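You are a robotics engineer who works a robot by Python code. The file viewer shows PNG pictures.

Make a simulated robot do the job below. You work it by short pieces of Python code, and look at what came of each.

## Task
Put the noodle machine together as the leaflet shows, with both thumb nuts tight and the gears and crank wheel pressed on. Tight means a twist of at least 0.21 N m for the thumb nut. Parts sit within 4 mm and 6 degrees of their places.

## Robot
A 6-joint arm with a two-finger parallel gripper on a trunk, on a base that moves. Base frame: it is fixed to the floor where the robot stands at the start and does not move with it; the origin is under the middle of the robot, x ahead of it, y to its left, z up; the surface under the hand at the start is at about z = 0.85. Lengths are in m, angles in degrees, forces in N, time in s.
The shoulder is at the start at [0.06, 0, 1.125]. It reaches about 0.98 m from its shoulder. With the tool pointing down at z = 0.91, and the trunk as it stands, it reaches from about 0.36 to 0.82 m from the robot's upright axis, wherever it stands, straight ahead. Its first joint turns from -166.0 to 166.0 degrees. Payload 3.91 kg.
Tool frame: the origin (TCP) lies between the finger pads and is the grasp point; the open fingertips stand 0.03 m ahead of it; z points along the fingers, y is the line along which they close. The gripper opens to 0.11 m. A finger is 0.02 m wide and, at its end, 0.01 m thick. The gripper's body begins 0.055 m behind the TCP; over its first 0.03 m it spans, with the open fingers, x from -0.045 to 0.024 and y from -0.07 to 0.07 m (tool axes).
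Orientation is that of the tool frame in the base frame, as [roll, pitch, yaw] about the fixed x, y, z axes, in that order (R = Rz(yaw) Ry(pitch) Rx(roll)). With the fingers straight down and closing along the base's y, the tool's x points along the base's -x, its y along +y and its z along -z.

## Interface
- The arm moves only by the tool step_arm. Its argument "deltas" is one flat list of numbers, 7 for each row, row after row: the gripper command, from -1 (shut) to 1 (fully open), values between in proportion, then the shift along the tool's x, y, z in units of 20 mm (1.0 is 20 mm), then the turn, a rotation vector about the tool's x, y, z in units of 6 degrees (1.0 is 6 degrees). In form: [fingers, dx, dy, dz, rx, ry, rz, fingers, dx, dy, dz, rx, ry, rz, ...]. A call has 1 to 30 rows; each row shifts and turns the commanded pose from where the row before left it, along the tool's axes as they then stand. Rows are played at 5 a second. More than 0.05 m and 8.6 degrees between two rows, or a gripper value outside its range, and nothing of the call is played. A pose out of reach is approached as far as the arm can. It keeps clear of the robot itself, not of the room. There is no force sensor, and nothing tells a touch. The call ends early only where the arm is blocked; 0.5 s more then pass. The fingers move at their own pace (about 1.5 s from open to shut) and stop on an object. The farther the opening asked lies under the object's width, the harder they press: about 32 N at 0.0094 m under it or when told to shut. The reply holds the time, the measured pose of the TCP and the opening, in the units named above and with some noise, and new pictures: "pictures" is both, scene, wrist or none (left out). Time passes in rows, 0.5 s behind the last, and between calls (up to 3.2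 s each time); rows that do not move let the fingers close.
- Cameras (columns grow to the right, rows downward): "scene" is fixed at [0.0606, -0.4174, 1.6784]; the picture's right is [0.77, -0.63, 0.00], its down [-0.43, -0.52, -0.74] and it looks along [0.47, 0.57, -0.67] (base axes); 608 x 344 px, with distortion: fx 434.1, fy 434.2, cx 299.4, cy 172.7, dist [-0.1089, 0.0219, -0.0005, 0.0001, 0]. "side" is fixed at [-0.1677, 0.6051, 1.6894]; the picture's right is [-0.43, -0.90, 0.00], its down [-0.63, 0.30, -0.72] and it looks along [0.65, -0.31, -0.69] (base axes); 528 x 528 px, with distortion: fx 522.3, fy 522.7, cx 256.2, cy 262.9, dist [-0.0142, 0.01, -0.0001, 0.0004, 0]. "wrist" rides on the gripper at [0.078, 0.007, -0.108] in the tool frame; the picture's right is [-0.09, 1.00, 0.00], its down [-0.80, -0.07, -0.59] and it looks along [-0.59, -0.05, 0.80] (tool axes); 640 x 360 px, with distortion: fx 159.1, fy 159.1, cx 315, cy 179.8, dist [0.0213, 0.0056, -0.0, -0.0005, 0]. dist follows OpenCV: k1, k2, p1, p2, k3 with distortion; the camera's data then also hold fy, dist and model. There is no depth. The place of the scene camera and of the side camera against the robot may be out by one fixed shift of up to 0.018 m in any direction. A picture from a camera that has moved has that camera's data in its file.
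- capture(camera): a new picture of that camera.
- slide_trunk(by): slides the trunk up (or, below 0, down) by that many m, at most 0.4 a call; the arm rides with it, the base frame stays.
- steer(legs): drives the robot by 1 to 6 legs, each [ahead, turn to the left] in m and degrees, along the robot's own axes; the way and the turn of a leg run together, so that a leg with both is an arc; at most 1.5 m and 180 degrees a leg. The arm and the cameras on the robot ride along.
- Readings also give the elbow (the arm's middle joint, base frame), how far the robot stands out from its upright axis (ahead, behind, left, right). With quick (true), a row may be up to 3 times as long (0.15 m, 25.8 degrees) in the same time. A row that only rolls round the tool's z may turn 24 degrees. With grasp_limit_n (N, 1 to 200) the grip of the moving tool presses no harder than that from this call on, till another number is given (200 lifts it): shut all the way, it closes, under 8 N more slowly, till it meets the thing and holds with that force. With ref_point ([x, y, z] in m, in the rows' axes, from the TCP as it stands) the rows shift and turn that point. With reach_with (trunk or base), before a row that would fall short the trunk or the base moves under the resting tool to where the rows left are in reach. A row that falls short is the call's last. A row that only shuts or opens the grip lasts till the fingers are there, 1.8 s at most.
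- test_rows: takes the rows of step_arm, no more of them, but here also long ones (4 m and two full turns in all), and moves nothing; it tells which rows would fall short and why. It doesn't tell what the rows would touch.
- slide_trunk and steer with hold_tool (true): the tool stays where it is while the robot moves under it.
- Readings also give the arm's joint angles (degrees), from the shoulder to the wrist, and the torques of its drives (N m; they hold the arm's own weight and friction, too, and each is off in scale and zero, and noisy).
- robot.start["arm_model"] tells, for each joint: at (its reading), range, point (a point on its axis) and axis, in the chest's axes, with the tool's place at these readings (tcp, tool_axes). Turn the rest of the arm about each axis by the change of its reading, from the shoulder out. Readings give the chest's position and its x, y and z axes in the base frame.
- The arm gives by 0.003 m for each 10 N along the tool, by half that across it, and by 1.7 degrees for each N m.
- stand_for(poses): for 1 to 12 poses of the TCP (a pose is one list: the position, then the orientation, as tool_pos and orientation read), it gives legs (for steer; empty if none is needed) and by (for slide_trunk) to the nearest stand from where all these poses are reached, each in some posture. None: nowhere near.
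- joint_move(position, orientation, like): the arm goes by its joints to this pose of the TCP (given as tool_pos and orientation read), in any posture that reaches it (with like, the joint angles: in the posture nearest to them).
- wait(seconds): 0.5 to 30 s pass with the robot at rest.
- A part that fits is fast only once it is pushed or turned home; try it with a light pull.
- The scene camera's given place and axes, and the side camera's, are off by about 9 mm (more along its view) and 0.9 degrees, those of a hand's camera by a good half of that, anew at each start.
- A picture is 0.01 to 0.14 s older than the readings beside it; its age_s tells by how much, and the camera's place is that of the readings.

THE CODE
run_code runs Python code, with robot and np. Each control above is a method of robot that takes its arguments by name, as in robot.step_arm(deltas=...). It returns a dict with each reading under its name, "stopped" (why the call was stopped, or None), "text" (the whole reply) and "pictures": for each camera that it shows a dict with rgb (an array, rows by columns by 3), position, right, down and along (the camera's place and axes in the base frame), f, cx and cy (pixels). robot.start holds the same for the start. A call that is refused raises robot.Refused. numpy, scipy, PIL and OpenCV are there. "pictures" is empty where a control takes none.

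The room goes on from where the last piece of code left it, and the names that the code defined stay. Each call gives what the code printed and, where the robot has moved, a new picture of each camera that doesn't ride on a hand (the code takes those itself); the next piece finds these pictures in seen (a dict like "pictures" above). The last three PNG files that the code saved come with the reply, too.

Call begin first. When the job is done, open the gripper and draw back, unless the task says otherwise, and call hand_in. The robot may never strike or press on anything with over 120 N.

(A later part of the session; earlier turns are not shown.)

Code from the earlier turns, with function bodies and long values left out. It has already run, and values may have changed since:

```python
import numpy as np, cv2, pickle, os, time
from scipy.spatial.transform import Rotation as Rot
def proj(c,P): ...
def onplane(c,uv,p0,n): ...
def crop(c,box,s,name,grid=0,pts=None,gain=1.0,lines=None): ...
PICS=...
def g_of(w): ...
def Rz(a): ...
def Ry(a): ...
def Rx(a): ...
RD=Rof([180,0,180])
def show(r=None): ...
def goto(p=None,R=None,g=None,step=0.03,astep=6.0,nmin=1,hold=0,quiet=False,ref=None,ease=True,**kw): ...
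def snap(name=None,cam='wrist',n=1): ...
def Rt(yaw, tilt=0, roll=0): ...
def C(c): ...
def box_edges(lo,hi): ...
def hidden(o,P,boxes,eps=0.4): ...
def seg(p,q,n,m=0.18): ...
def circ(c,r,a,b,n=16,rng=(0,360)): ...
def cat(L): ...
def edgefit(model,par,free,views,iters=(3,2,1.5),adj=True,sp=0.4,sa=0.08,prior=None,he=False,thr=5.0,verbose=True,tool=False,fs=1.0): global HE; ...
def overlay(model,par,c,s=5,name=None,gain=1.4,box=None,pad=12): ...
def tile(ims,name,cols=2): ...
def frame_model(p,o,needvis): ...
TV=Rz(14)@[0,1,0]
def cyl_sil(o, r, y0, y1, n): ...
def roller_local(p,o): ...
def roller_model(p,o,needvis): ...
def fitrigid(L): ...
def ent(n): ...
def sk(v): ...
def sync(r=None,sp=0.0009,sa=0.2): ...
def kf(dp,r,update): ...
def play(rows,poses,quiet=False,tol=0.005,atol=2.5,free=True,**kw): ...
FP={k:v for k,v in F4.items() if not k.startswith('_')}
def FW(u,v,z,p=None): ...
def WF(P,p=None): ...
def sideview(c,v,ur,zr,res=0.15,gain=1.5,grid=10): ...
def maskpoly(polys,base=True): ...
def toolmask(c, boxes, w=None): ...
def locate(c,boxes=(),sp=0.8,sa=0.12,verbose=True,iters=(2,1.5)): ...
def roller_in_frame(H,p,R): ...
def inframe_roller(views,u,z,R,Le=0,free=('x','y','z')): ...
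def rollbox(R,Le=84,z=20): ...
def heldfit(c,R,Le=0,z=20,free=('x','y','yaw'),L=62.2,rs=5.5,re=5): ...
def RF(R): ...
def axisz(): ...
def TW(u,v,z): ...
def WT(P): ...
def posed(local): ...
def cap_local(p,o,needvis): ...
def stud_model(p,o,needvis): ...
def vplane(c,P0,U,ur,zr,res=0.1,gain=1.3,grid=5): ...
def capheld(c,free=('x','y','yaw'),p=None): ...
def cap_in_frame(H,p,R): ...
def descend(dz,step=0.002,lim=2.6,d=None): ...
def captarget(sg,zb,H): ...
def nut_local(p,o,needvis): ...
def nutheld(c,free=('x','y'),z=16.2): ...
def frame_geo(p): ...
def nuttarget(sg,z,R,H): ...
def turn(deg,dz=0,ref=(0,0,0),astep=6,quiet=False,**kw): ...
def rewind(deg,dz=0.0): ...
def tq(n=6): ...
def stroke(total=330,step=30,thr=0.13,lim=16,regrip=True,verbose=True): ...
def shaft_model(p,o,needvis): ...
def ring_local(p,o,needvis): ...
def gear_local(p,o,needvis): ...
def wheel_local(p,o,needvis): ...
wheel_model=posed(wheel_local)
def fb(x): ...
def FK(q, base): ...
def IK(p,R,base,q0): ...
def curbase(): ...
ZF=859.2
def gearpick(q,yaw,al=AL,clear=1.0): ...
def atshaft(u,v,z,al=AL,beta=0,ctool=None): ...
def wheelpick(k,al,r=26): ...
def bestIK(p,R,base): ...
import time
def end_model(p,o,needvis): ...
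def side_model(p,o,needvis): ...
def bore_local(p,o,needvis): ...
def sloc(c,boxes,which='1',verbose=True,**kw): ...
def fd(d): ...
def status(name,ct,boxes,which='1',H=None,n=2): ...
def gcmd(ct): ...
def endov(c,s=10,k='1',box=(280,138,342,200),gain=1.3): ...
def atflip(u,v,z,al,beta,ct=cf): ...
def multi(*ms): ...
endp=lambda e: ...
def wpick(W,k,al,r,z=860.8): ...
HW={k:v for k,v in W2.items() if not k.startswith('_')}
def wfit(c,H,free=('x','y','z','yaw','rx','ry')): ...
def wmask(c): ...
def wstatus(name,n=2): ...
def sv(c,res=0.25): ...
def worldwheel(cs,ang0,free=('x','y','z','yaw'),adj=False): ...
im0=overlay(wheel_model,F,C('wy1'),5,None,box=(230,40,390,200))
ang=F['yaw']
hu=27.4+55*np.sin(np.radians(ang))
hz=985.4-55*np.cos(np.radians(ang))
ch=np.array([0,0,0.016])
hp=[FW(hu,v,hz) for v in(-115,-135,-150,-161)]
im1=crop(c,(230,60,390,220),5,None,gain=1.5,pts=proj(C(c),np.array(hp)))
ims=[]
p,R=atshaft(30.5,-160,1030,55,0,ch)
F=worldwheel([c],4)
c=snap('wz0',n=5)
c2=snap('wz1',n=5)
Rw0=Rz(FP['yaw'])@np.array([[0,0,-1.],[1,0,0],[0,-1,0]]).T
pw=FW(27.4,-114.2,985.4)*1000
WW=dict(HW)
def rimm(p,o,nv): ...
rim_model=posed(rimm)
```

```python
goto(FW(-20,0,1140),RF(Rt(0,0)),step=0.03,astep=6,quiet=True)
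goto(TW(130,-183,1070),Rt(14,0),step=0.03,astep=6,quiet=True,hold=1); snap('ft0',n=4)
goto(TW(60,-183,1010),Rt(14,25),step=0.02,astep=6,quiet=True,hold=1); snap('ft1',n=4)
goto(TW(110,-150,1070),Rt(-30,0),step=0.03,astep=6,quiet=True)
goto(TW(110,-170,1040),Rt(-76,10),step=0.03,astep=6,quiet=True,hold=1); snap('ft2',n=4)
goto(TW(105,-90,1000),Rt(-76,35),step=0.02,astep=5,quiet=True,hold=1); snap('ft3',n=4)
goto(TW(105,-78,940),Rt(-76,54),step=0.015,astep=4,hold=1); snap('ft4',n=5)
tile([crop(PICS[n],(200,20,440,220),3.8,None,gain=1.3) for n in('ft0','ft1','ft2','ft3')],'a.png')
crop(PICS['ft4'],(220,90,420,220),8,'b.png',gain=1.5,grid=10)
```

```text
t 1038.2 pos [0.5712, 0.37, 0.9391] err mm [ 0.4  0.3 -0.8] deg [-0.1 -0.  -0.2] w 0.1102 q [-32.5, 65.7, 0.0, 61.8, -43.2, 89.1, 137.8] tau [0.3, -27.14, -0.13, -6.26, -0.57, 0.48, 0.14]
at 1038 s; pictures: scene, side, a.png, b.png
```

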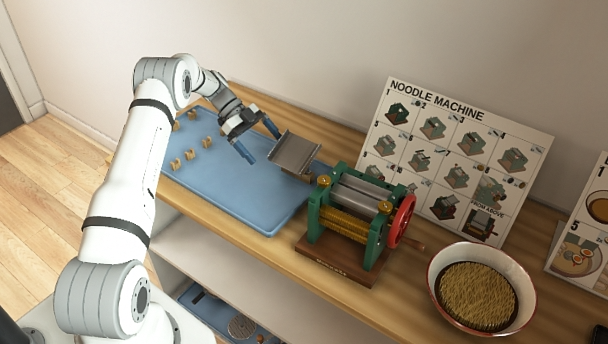

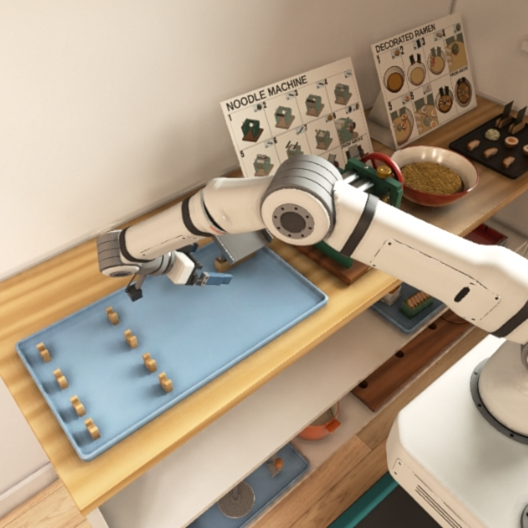

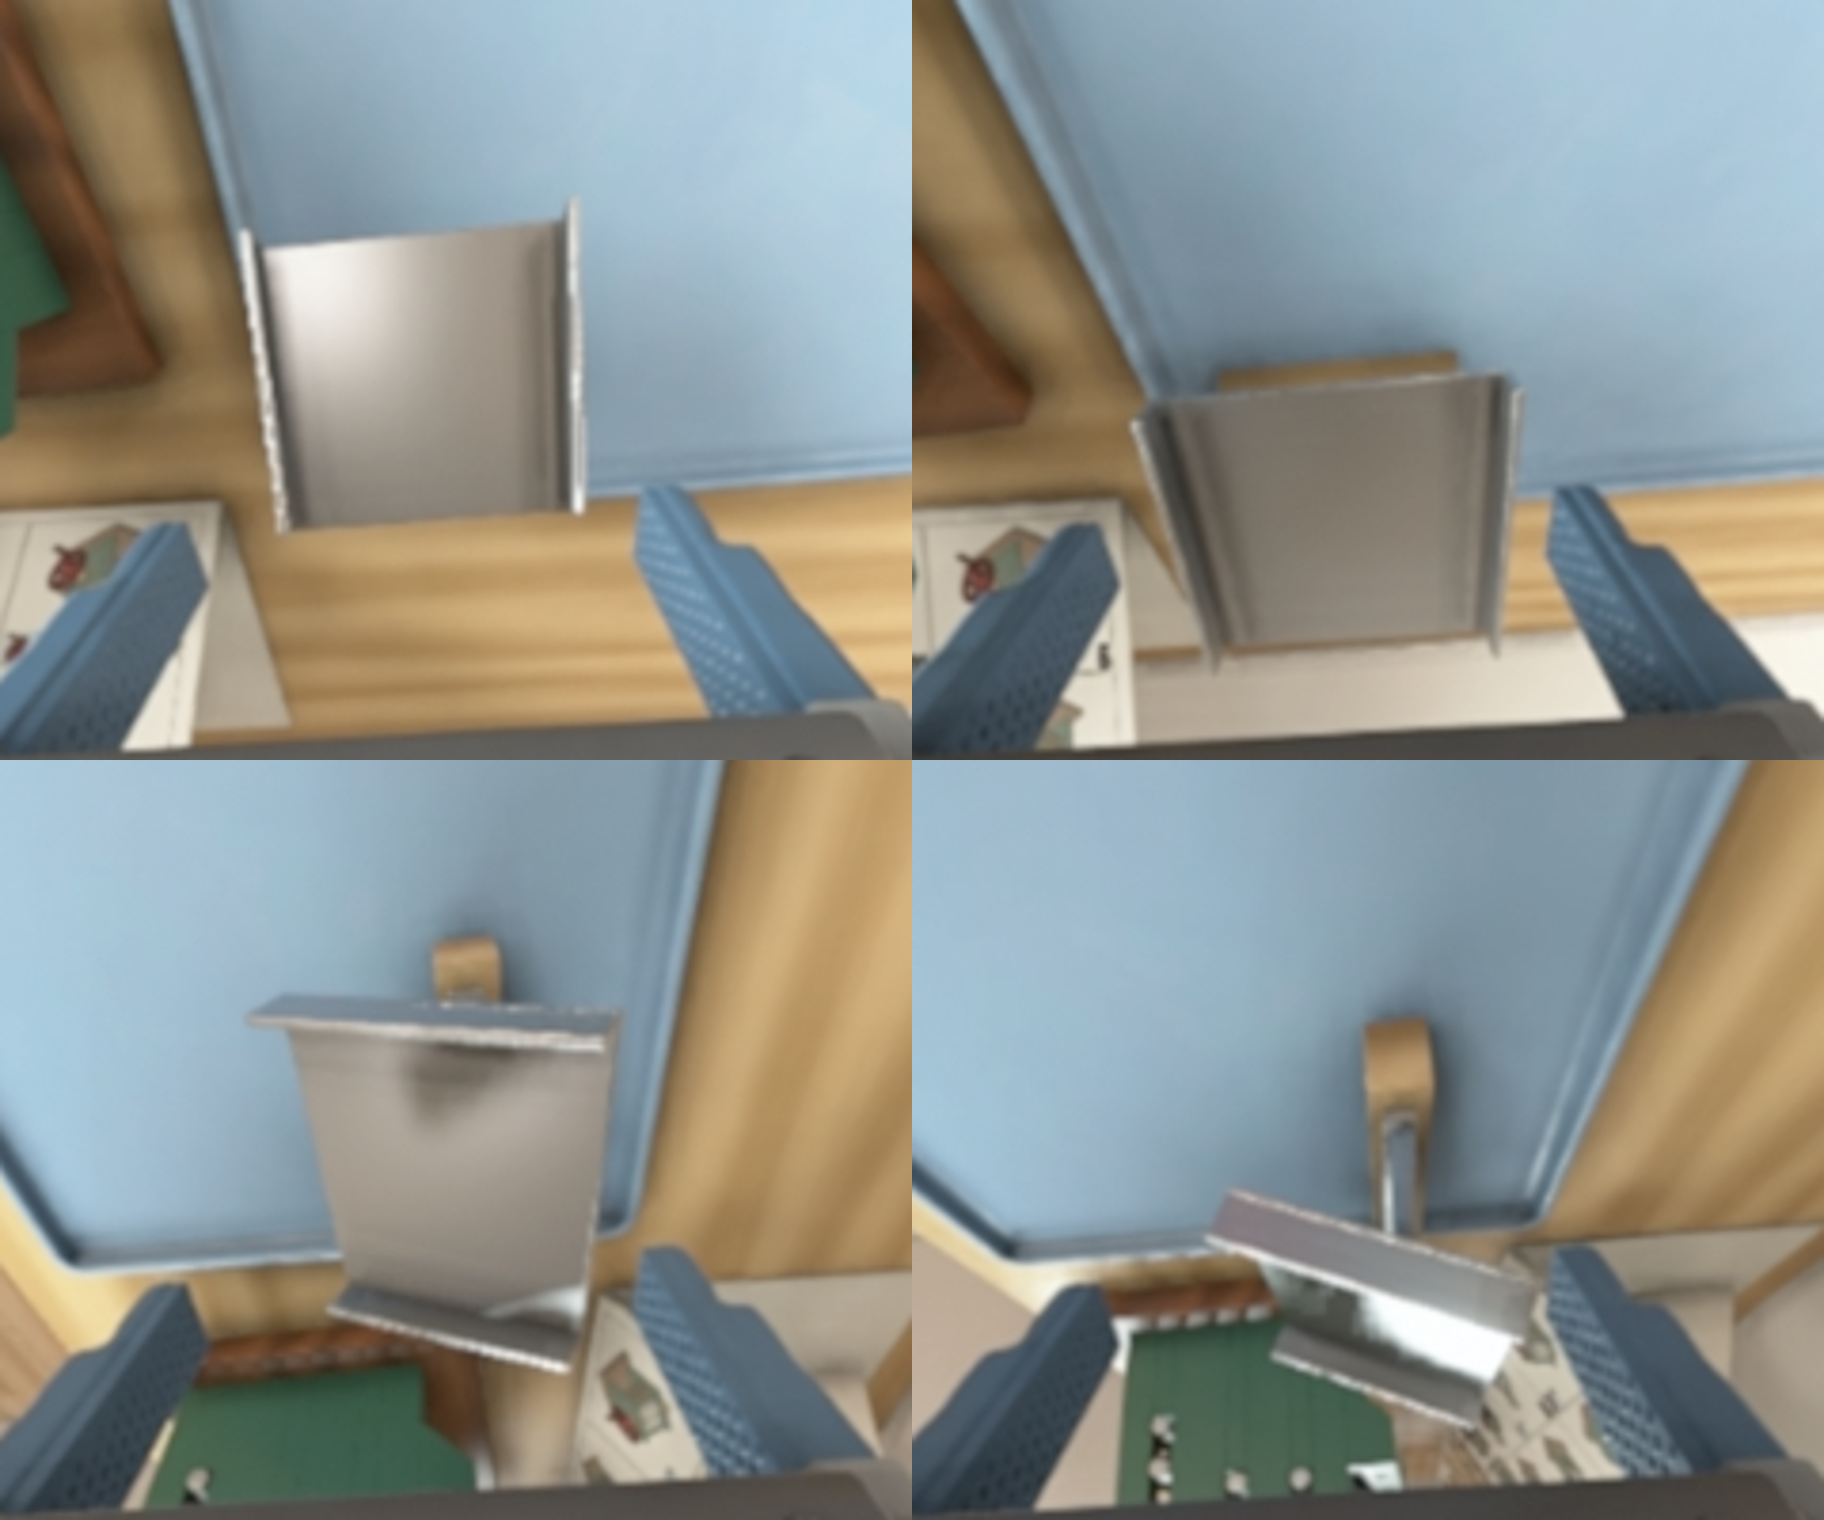

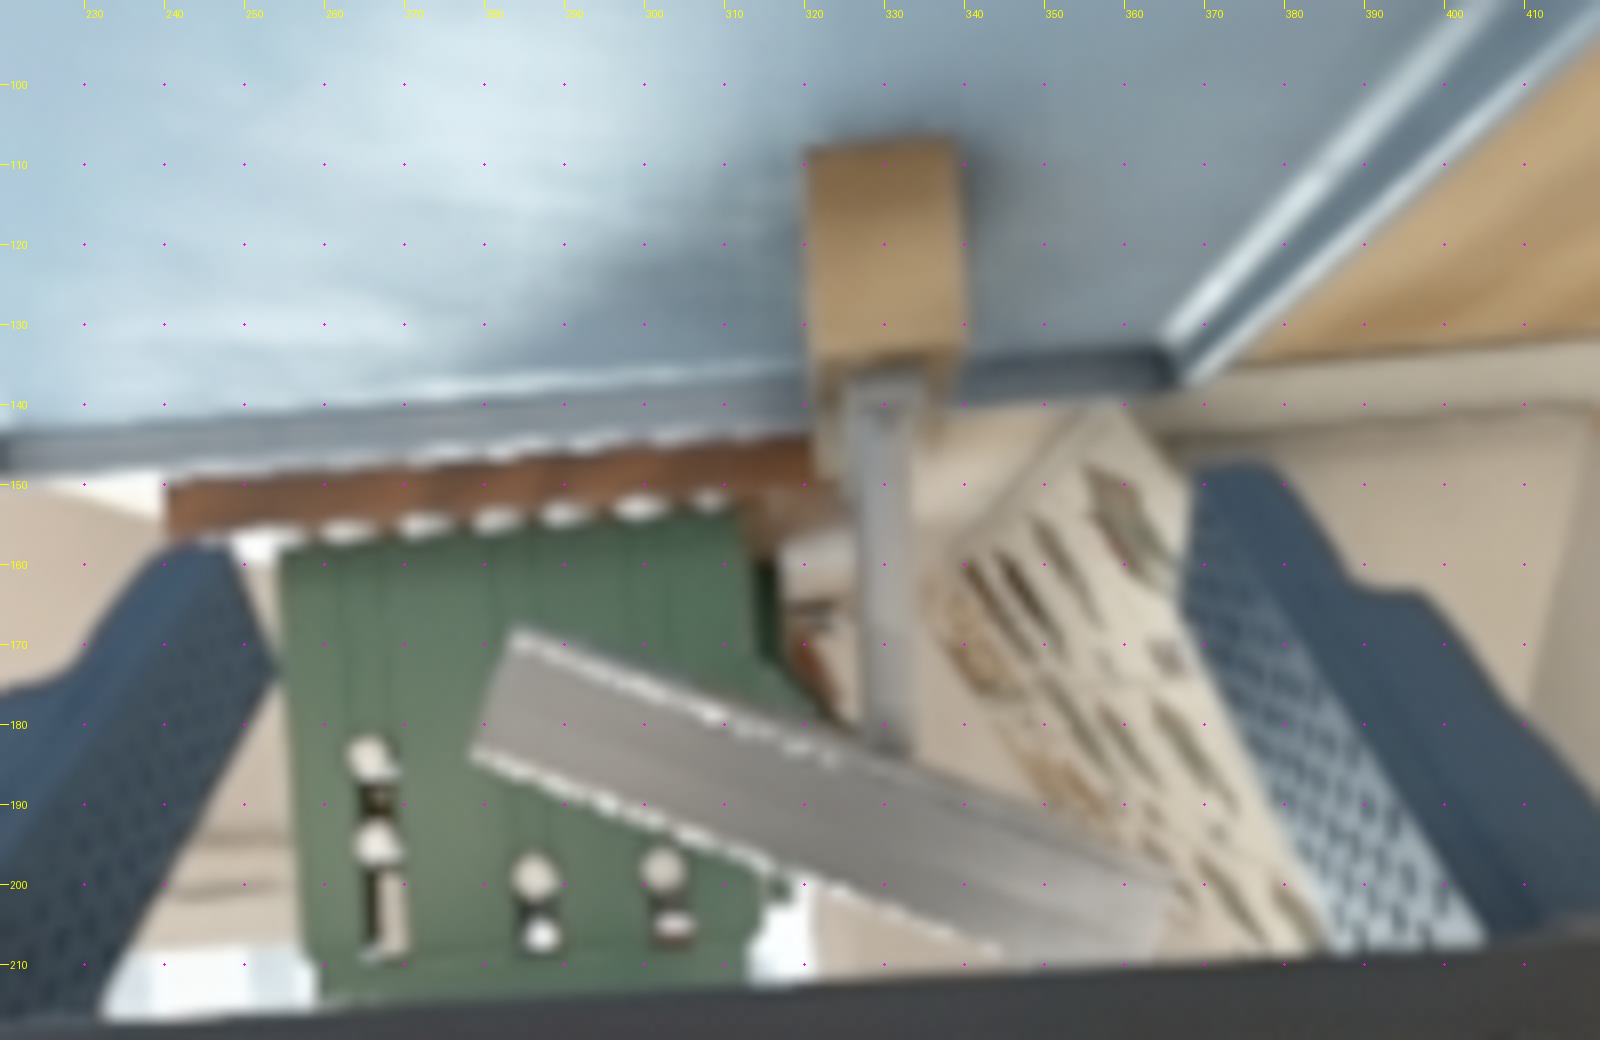

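```python
goto(TW(135,-72,940),Rt(-90,54),step=0.012,astep=4,hold=1); snap('ft5',n=5)
goto(TW(100,-72,940),Rt(-70,54),step=0.012,astep=4,quiet=True)
goto(TW(60,-80,935),Rt(-48,54),step=0.012,astep=4,hold=1); snap('ft6',n=5)
tile([crop(PICS[n],(250,90,400,220),6.5,None,gain=1.5,grid=10) for n in('ft5','ft6')],'a.png')
c=C('ft4')
for nm,uv,v in [('wall lo front',(283.5,168),-128),('wall top front',(278.3,184),-128),('wall lo rear',(366.5,199.5),-128),('holder tl',(320.5,134.5),-135),('holder tr',(340,133),-135),('holder bl',(320,108),-135),('leg l',(326.7,175),-145),('leg r',(333.7,175),-145),('foot l',(325.2,138),-142),('foot r',(335,137),-142)]:
    print(nm,WT(onplane(c,uv,TW(0,v,0),TV)).round(1))
```

```text
t 1039.9 pos [0.5977, 0.3826, 0.94] err mm [-0.7 -0.2 -0. ] deg [ 0.1 -0.  -0.1] w 0.1102 q [-29.8, 78.8, 0.0, 33.4, -37.8, 107.0, 135.4] tau [-0.05, -29.09, 0.05, -7.45, -0.62, 0.48, 0.08] 
t 1043.2 pos [0.5264, 0.3577, 0.935] err mm [-1.1  0.8  0. ] deg [-0.1 -0.2  0.2] w 0.1102 q [-37.4, 52.5, 0.0, 93.0, -61.6, 65.6, 142.1] tau [0.07, -23.59, -0.01, -5.59, -0.39, 0.63, 0.01] 
wall lo front [  73.7 -128.   924.9]
wall top front [  66.4 -128.   942.8]
wall lo rear [ 164.8 -128.   966.5]
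holder tl [ 118.4 -135.   888.3]
holder tr [ 141.2 -135.   888.4]
holder bl [ 119.9 -135.   857.6]
leg l [ 122.8 -145.   935.9]
leg r [ 131.4 -145.   936.5]
foot l [ 123.8 -142.   891. ]
foot r [ 135.7 -142.   890.8]
at 1043 s; pictures: scene, side, a.png
```

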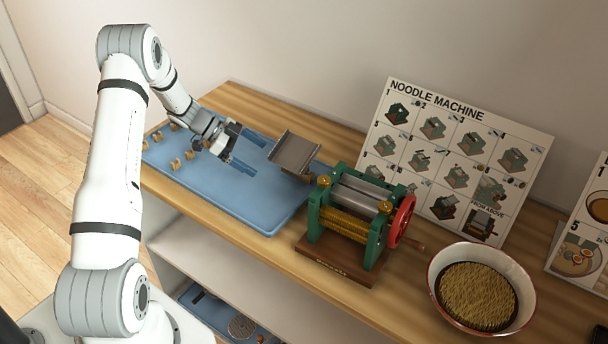

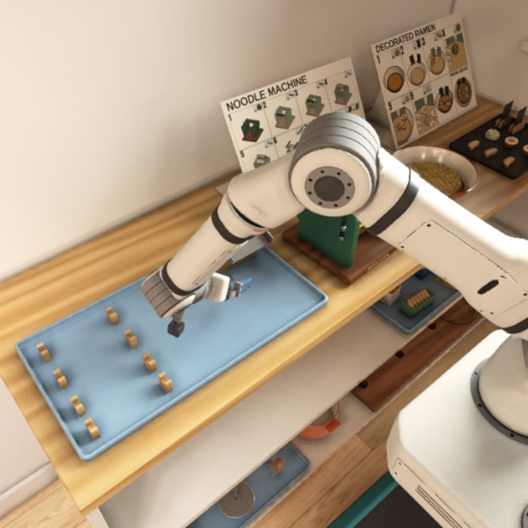

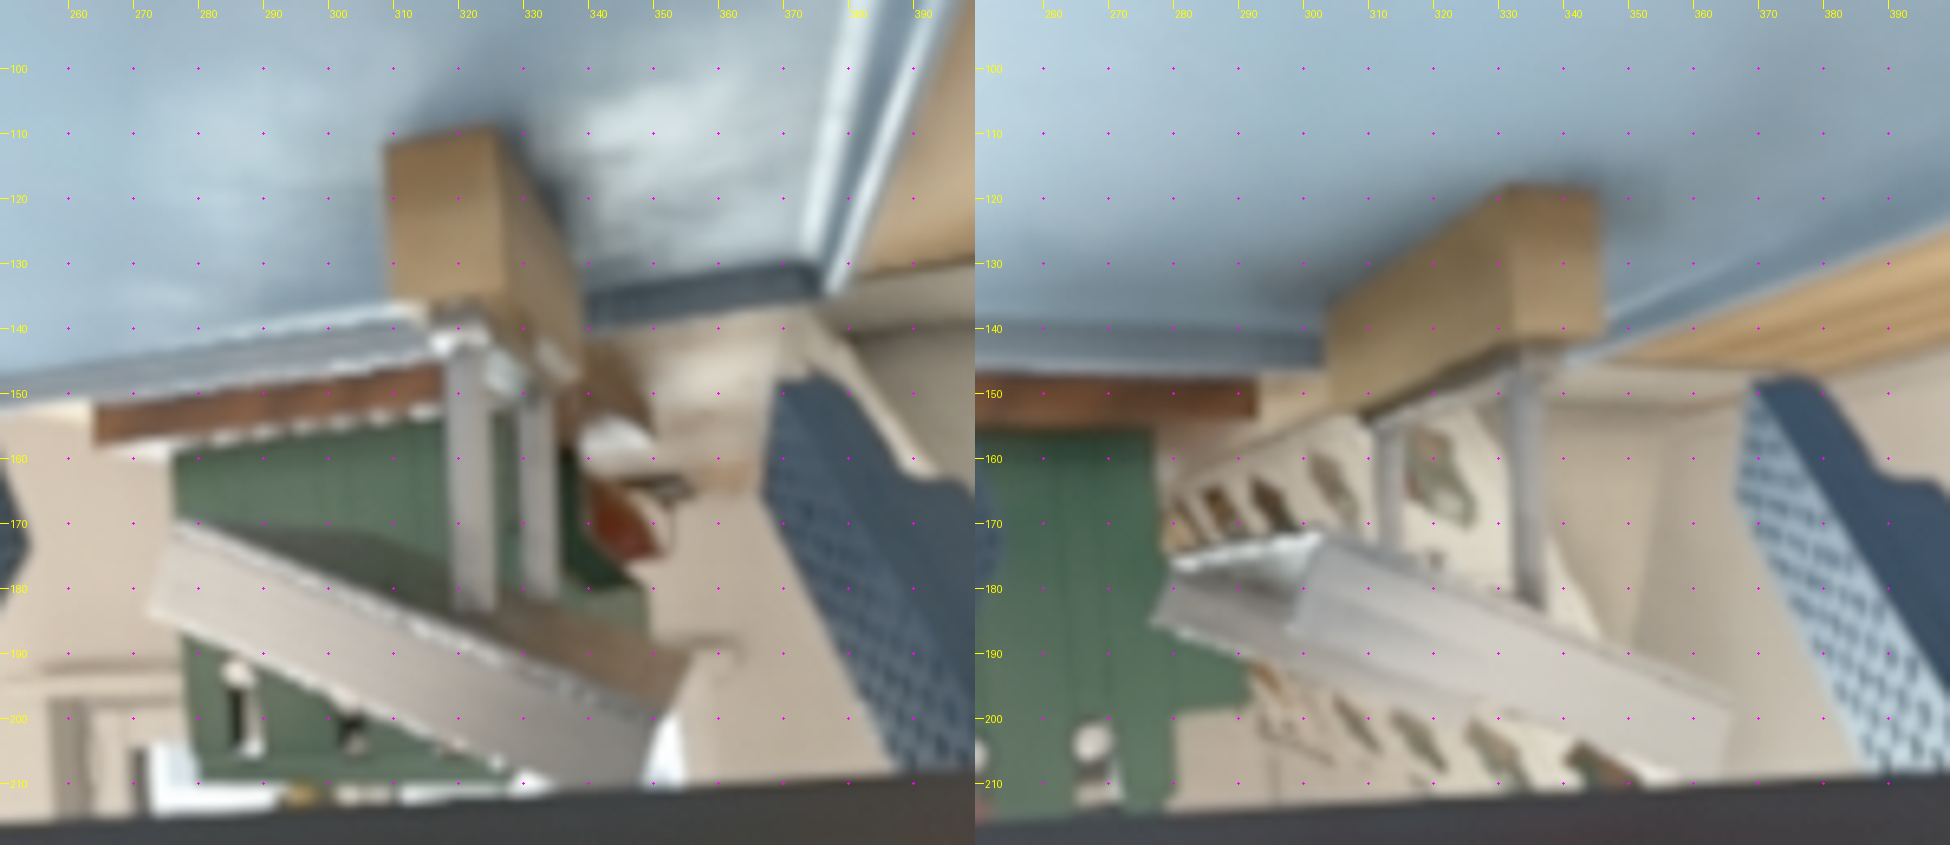

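```python
src='''
def boxes_model(B,o,needvis,sil=True,ds=7.0):
    # B: list of (lo,hi,R,t,use) ; returns samples on box edges
    Ps=[];Ts=[];V=[]
    for lo,hi,R,t,use in B:
        if not use: continue
        ol=R.T@(o-t); lo=np.array(lo,float); hi=np.array(hi,float)
        for ax in range(3):
            n=use[ax]
            if n==0: continue
            i,j=[k for k in range(3) if k!=ax]
            for a in (0,1):
                for b in (0,1):
                    p=np.zeros(3);q=np.zeros(3); p[i]=q[i]=(lo,hi)[a][i]; p[j]=q[j]=(lo,hi)[b][j]; p[ax]=lo[ax]; q[ax]=hi[ax]
                    P,T=seg(p,q,n,0.5 if n==1 else max(0.05,min(0.3,0.6/n)))
                    fi=(ol[i]>hi[i]) if a else (ol[i]<lo[i]); fj=(ol[j]>hi[j]) if b else (ol[j]<lo[j])
                    Ps.append(P@R.T+t); Ts.append(T@R.T); V+=[(fi!=fj) if sil else (fi or fj)]*n
    P=np.vstack(Ps);T=np.vstack(Ts);V=np.array(V,bool)
    if needvis:
        for lo,hi,R,t,use in B: V&=~hidden(R.T@(o-t),(P-t)@R,[(lo,hi)],0.15)
    return P,T,V
def feed_pose(p): return p.get('R0',np.eye(3))@Rz(p['yaw'])@Ry(p['ry'])@Rx(p['rx']),np.array([p['x'],p['y'],p['z']])
def feed_boxes(p):
    R,t=feed_pose(p); Rp=R@Ry(-p['s']); tp=t+R@np.array([p['x0'],0,p['z0']]); W=p['W']; B=[]
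    B.append(((0,-W+1,0),(p['L'],W-1,p['tp']),Rp,tp,(0,10,0)))
    for s in (1,-1):
        lo,hi=sorted((s*W,s*(W-p['tw']))); B.append(((0,lo,0),(p['L'],hi,p['h']),Rp,tp,(12,0,3)))
        zt=p['z0']-p['x0']*np.tan(np.radians(p['s']))
        B.append(((-p['lx'],s*p['yl']-p['ly'],p['hf']),(p['lx'],s*p['yl']+p['ly'],zt-1),R,t,(0,0,8)))
        if p.get('pegs'): B.append(((-3.2,s*35.15-3.2,-p['pegs']),(3.2,s*35.15+3.2,0),R,t,(0,0,3)))
    B.append(((-p['fx'],-p['fy'],0),(p['fx'],p['fy'],p['hf']),R,t,(2,6,1) if p.get('foot',1) else None))
    if p.get('holder'):
        B.append(((-p['hx'],-p['hy'],ZF),(p['hx'],p['hy'],p['hz']),Rz(p['hyaw']),np.array([p['hX'],p['hY'],0]),(3,8,4)))
    return B
def feed_model(p,o,needvis):
    P,T,V=boxes_model(feed_boxes(p),o*1000,needvis); return P/1000,T,V
'''
open('lib12.py','w').write(src); exec(src)
o_=TW(129.8,-183,888.6)*1000
FT=dict(x=o_[0],y=o_[1],z=888.6,yaw=14,ry=-2.6,rx=0,s=22,x0=-54.4,z0=38.8,W=55,L=100,tp=2,tw=3,h=19.4,lx=4,ly=3,yl=35,hf=4,fx=6,fy=42,holder=1,hx=11.4,hy=48,hz=888.4,hyaw=14,hX=o_[0],hY=o_[1])
names=['ft%d'%i for i in range(7)]
for n in names: PICS[n]['mask']=toolmask(PICS[n],[])
tile([overlay(feed_model,FT,C(n),4,None,pad=6,gain=1.3) for n in names],'a.png',cols=4)
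```

```text
at 1043 s; pictures: a.png
```

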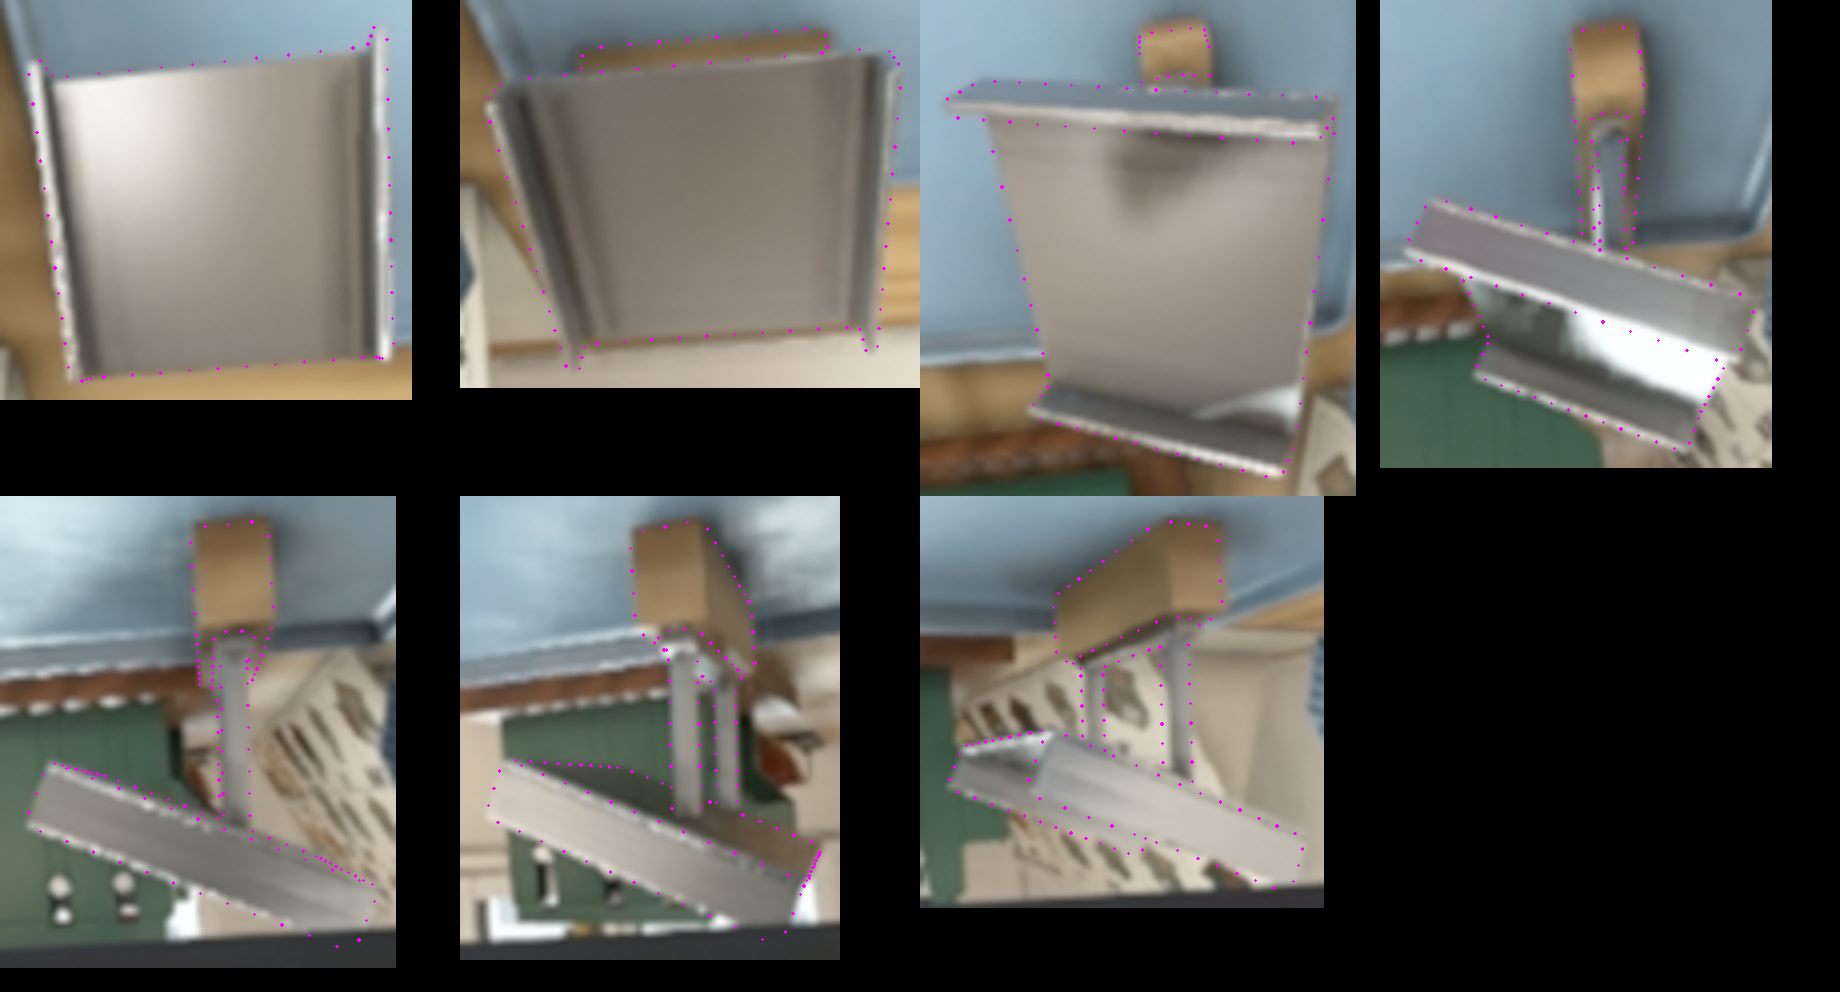

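```python
src2='''
def feed_model(p,o,needvis):
    o=o*1000; B=feed_boxes({**p,'pegs':0}); R,t=feed_pose(p); ol=R.T@(o-t)
    B=[b for b in B if b[4]!=(0,0,8)]
    P,T,V=boxes_model(B,o,needvis); E=[]
    zt=p['z0']-p['x0']*np.tan(np.radians(p['s']))
    for s in (1,-1):
        c=np.array([0,s*p['yl']]); d=ol[:2]-c; a=np.arctan2(d[1],d[0])
        for r,za,zb,n in [(p['lx'],p['hf']+2,zt-4,8)]+([(p['rp'],-p['pegs']+1,-1,4)] if p.get('pegs') else []):
            b=np.arccos(min(.99,r/np.linalg.norm(d)))
            for k in (1,-1):
                q=c+r*np.array([np.cos(a+k*b),np.sin(a+k*b)]); E.append(seg((*q,za),(*q,zb),n,0.05))
    P2,T2=cat(E); P2=P2@R.T+t; T2=T2@R.T; V2=np.ones(len(P2),bool)
    if needvis:
        for lo,hi,Rb,tb,use in B: V2&=~hidden(Rb.T@(o-tb),(P2-tb)@Rb,[(lo,hi)],-0.5)
    return np.vstack([P,P2])/1000,np.vstack([T,T2]),np.r_[V,V2]
feed_model.viewdep=True
'''
open('lib12.py','a').write(src2); exec(src2)
t0=time.time()
F1=edgefit(feed_model,FT,['x','y','yaw','ry','rx','s','x0','z0','W','L','h','lx','yl','fx','hf','hx','hy','hz','hyaw','hX','hY'],names,iters=(2.5,1.7),sp=0.5,sa=0.1,verbose=2)
print(time.time()-t0, WT(np.array([F1['x'],F1['y'],F1['z']])/1000), WT(np.array([F1['hX'],F1['hY'],F1['z']])/1000))
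tile([overlay(feed_model,F1,F1['_cams'][i],6,None,pad=6,gain=1.3) for i in (1,3,4,5,6,2)],'a.png',cols=3)
```

```text
x=620.41(0.31) y=274.35(0.31) yaw=13.95(0.10) ry=-2.34(0.40) rx=-0.13(0.11) s=21.30(0.42) x0=-54.23(0.22) z0=39.32(0.44) W=55.18(0.14) L=99.18(0.21) h=19.74(0.17) lx=4.28(0.11) yl=35.06(0.43) fx=6.01(0.28) hf=6.75(0.48) hx=10.96(0.12) hy=49.78(0.43) hz=889.53(0.48) hyaw=13.76(0.20) hX=620.37(0.30) hY=275.04(0.48)
n [53, 42, 76, 81, 96, 109, 87] med px [0.2, 0.25, 0.19, 0.19, 0.32, 0.2, 0.32]
[[-0.62  0.63  0.19  0.05  0.07 -0.02]
 [-0.05  0.62  0.67  0.04 -0.    0.03]
 [ 0.21 -0.01  0.13  0.02 -0.02  0.  ]
 [ 0.38 -0.18 -0.42  0.02 -0.01  0.03]
 [ 0.2  -0.37  0.28  0.02 -0.02  0.01]
 [ 0.09 -0.34  0.11 -0.11  0.03 -0.06]
 [-0.21 -0.36  0.8   0.03 -0.08  0.01]]
16.219032764434814 [ 130.1149 -182.5517  888.6   ] [ 130.2359 -181.8708  888.6   ]
at 1043 s; pictures: none, as the robot has not moved
```

View /workdir/runs/start0/a.png

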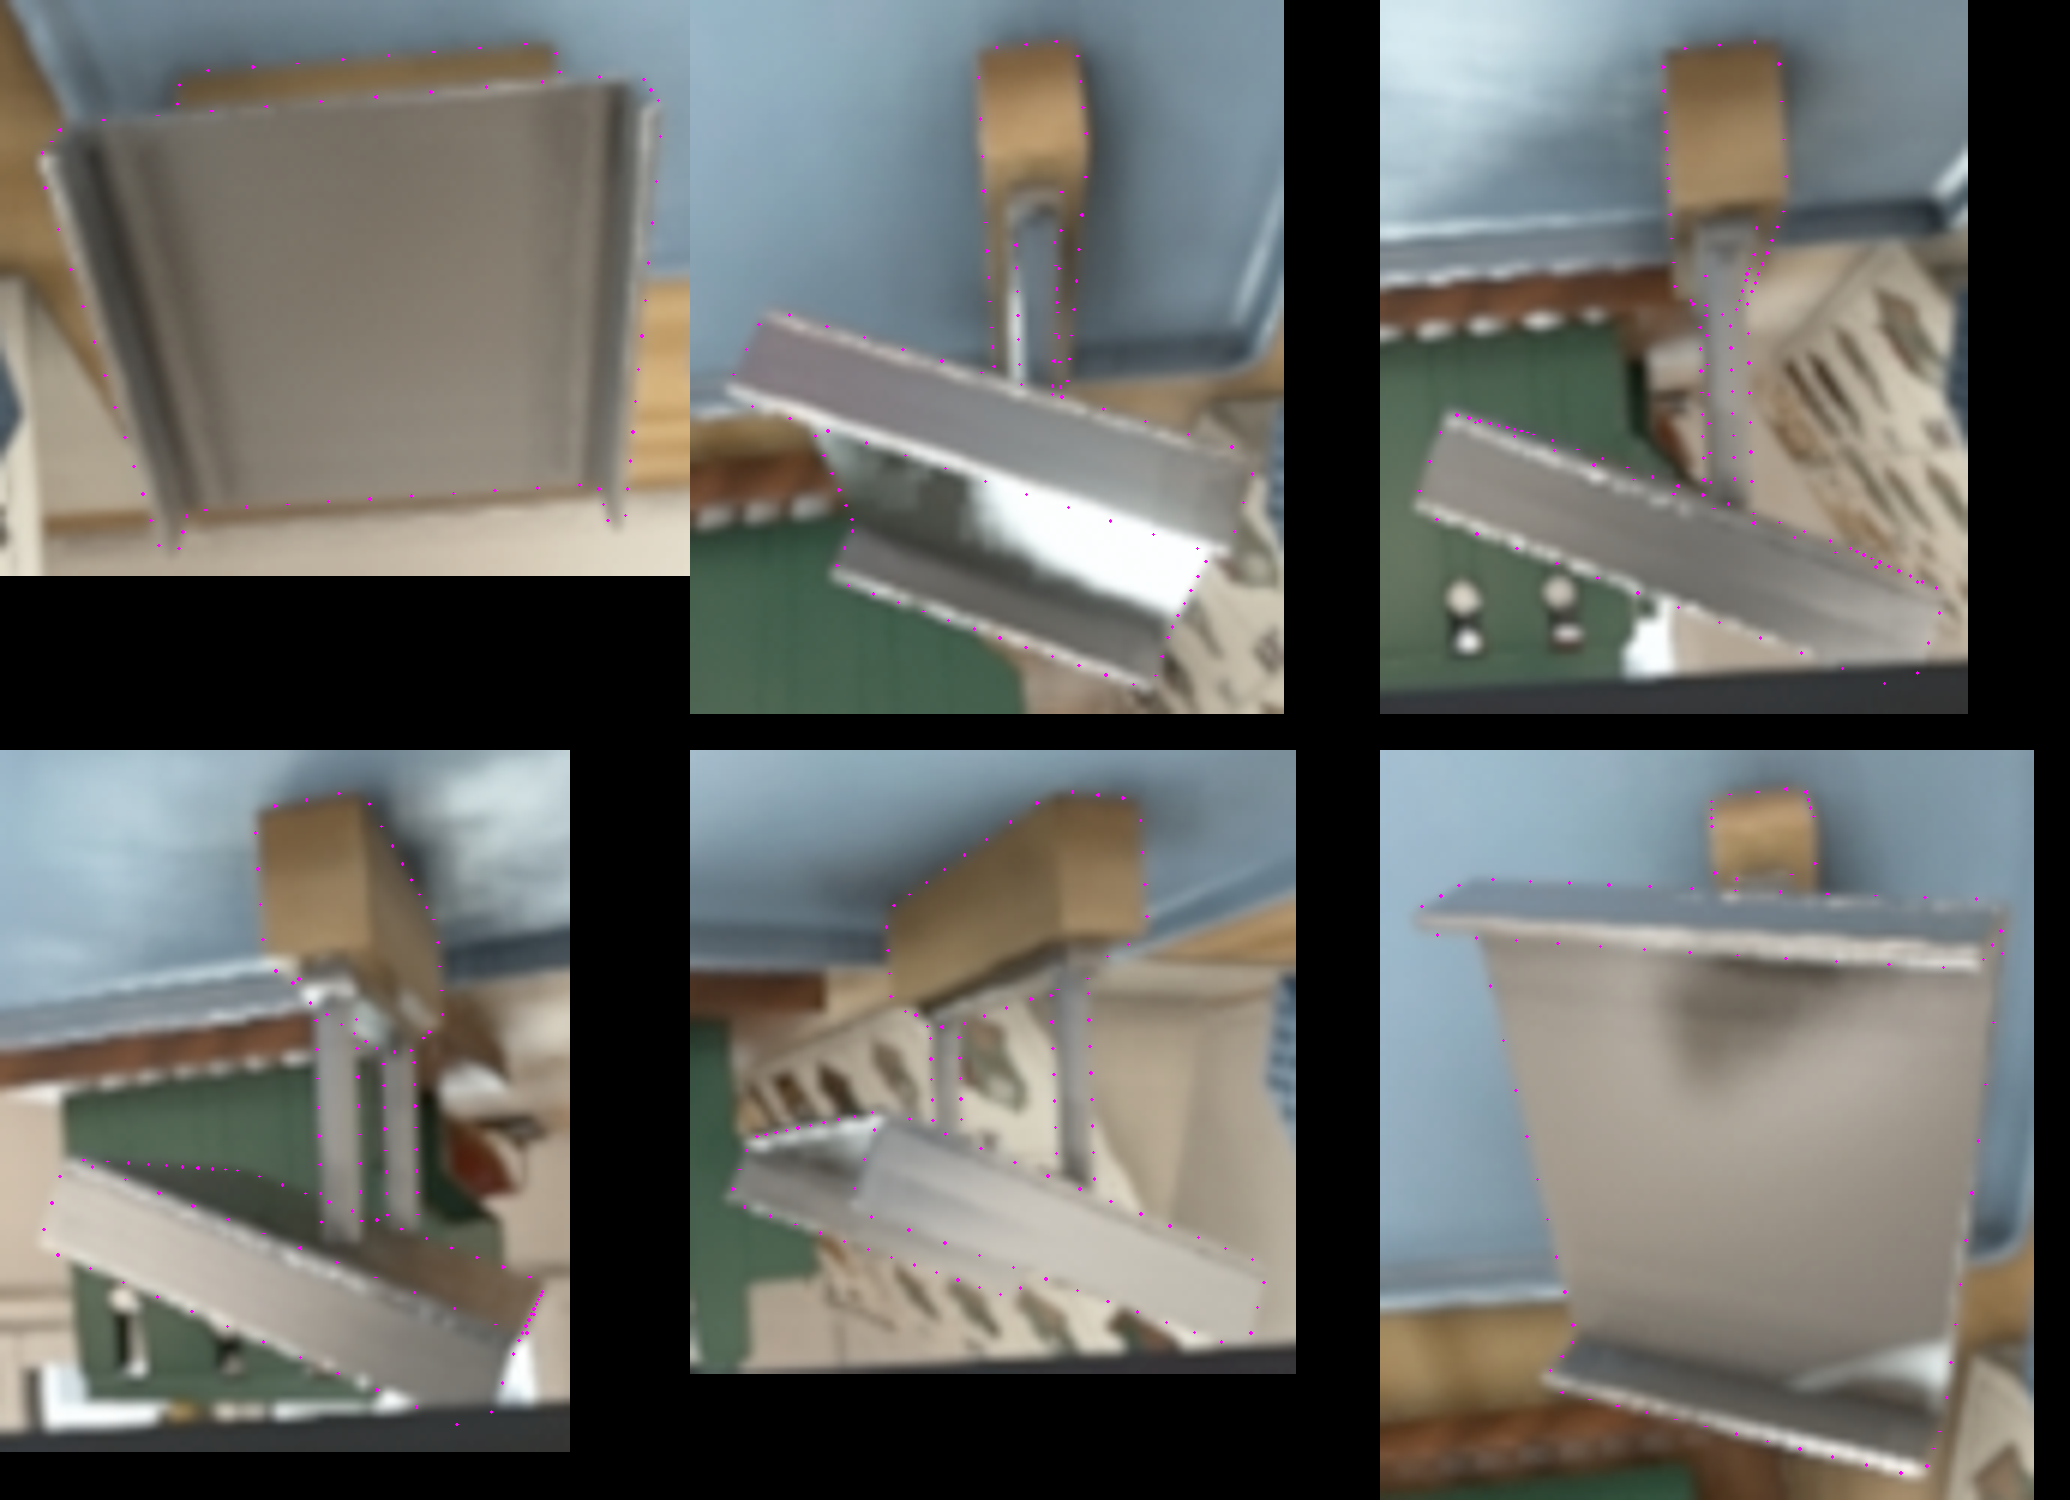

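```python
FT={k:v for k,v in F1.items() if not k.startswith('_')}; FT['tp']=2.5
def feedgrip(p,s=60,hgt=4.6):
    R,t=feed_pose(p); Rp=R@Ry(-p['s']); tp=t+R@np.array([p['x0'],0,p['z0']])
    tip=(tp+Rp@np.array([s,p['W']-1.5,hgt]))/1000; Rtool=Rp@RD
    return tip-Rtool[:,2]*0.0288,Rtool
pf_,Rf_=feedgrip({**FT,'rx':0}); print(WT(pf_),Rot.from_matrix(Rf_.T@Rt(14,23.6)).as_rotvec()*57.3, IK(pf_,Rf_,curbase(),[-20,50,0,80,0,60,20]))
goto(TW(50,-60,1010),Rt(-48,35),step=0.02,astep=5,quiet=True)
goto(TW(80,-110,1060),Rt(0,20),g=g_of(0.016),step=0.02,astep=5,quiet=True)
goto(pf_-Rf_[:,2]*0.04,Rf_,step=0.015,astep=4,hold=1)
c=snap('fg0',n=4); c['mask']=toolmask(c,[])
F=edgefit(feed_model,{**FT,'holder':0},['x','y'],[c],adj=False,iters=(2,1.5)); print(F['x']-FT['x'],F['y']-FT['y'])
overlay(feed_model,FT,C(c),6,'a.png',box=(180,40,380,220),gain=1.3)
```

```text
[ 115.939  -128.8576  980.3327] [-0.0184  0.0387 -0.0421] (array([-16.4551,  36.4958,   0.    , 102.9555, -20.4587,  18.8919,  34.5265]), np.float64(44.04454583138164))
t 1049.0 pos [0.5787, 0.3186, 1.0171] err mm [ 0.6 -0.5  0.1] deg [ 0.1 -0.1 -0.1] w 0.0164 q [-17.4, 31.5, 0.0, 104.8, -18.5, 21.8, 33.0] tau [0.48, -19.25, -0.01, -7.21, -0.09, -0.37, 0.06] 
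x=620.87(0.18) y=273.39(0.13)
n [49] med px [0.35]
0.4539978636212254 -0.953587713807508
at 1049 s; pictures: scene, side, a.png
```

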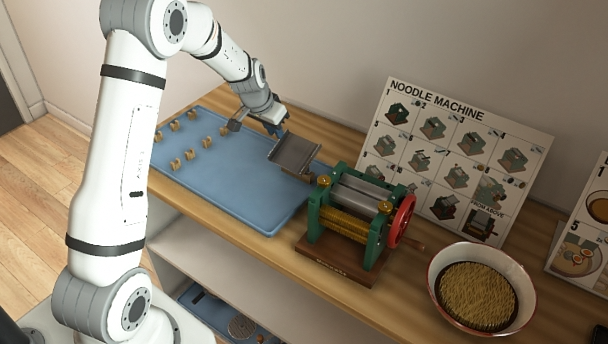

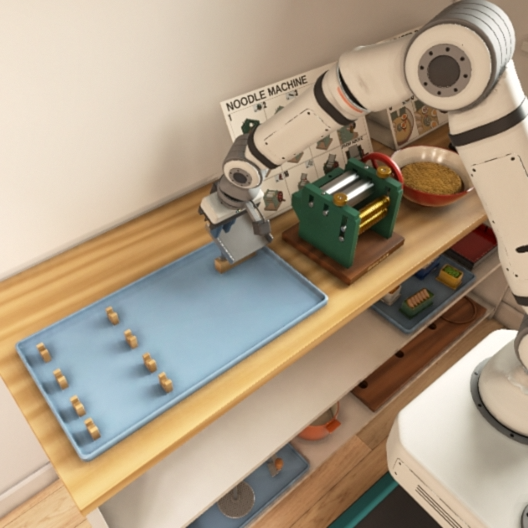

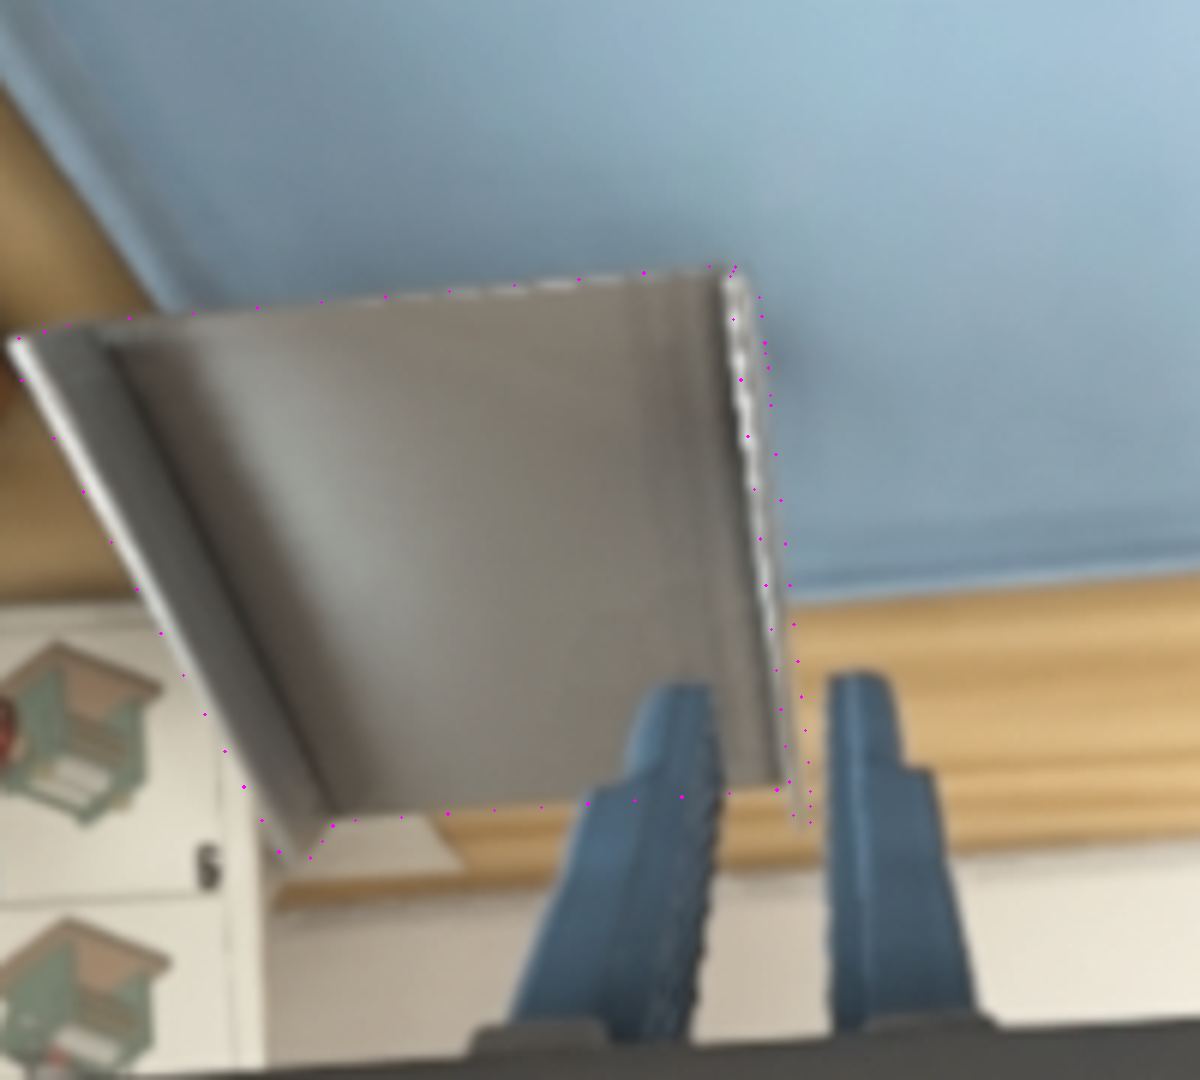

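```python
b=curbase()
FM=dict(FT); o_=FW(115.3,0,980.5)*1000; FM.update(x=o_[0],y=o_[1],z=o_[2],yaw=FP['yaw'],ry=0,rx=0,holder=0)
pm,Rm=feedgrip(FM); print(WF(pm)); 
for dz in (0,0.04,0.1): print(IK(pm+[0,0,dz],Rm,b,[0,30,0,100,0,30,0]))
pf2=pf_-TV*0.0007
goto(pf2-Rf_[:,2]*0.018,Rf_,step=0.008,quiet=True)
c=snap('fg1',n=3); c['mask']=toolmask(c,[])
F=edgefit(feed_model,{**FT,'holder':0},['x','y'],[c],adj=False,iters=(2,1.5)); print(F['x']-FT['x'],F['y']-FT['y'])
goto(pf2-Rf_[:,2]*0.004,Rf_,step=0.004,free=False)
goto(pf2,Rf_,step=0.002,free=False)
c=snap('fg2',n=4); c['mask']=toolmask(c,[])
F=edgefit(feed_model,{**FT,'holder':0},['x','y'],[c],adj=False,iters=(2,1.5)); print(F['x']-FT['x'],F['y']-FT['y'])
overlay(feed_model,F,C(c),6,'a.png',box=(150,60,380,220),gain=1.3)
```

```text
[ 104.8388   53.6827 1072.7368]
(array([  9.7623,  25.7982,   0.    , 103.6459,   9.7091,  30.1579, -21.0191]), np.float64(43.35412441977134))
(array([  9.7623,  22.8643,   0.    , 101.226 ,   8.4008,  35.4455, -19.4643]), np.float64(45.77404904133206))
(array([  9.7624,  19.3638,   0.    ,  96.4411,   7.0498,  43.6565, -17.7168]), np.float64(50.55892330620611))
x=620.63(0.18) y=273.51(0.13)
n [51] med px [0.4]
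0.2153392559258691 -0.8347891730941797
t 1051.5 pos [0.5923, 0.322, 0.9834] err mm [ 0.   0.  -0.6] deg [ 0.1 -0.1 -0.1] w 0.0164 q [-16.9, 36.2, 0.0, 102.8, -20.3, 19.2, 34.6] tau [-0.16, -20.94, -0.3, -6.27, -0.1, -0.49, 0.09] 
t 1052.3 pos [0.5934, 0.3217, 0.9818] err mm [-0.4 -0.6  1.5] deg [ 0.1 -0.1 -0.1] w 0.0164 q [-16.9, 36.6, 0.0, 102.5, -20.4, 19.0, 34.7] tau [0.0, -20.33, 0.16, -6.47, -0.12, -0.52, 0.11] 
x=620.48(0.15) y=273.66(0.10)
n [52] med px [0.25]
0.06853393982464695 -0.6912952082726633
at 1052 s; pictures: scene, side, a.png
```

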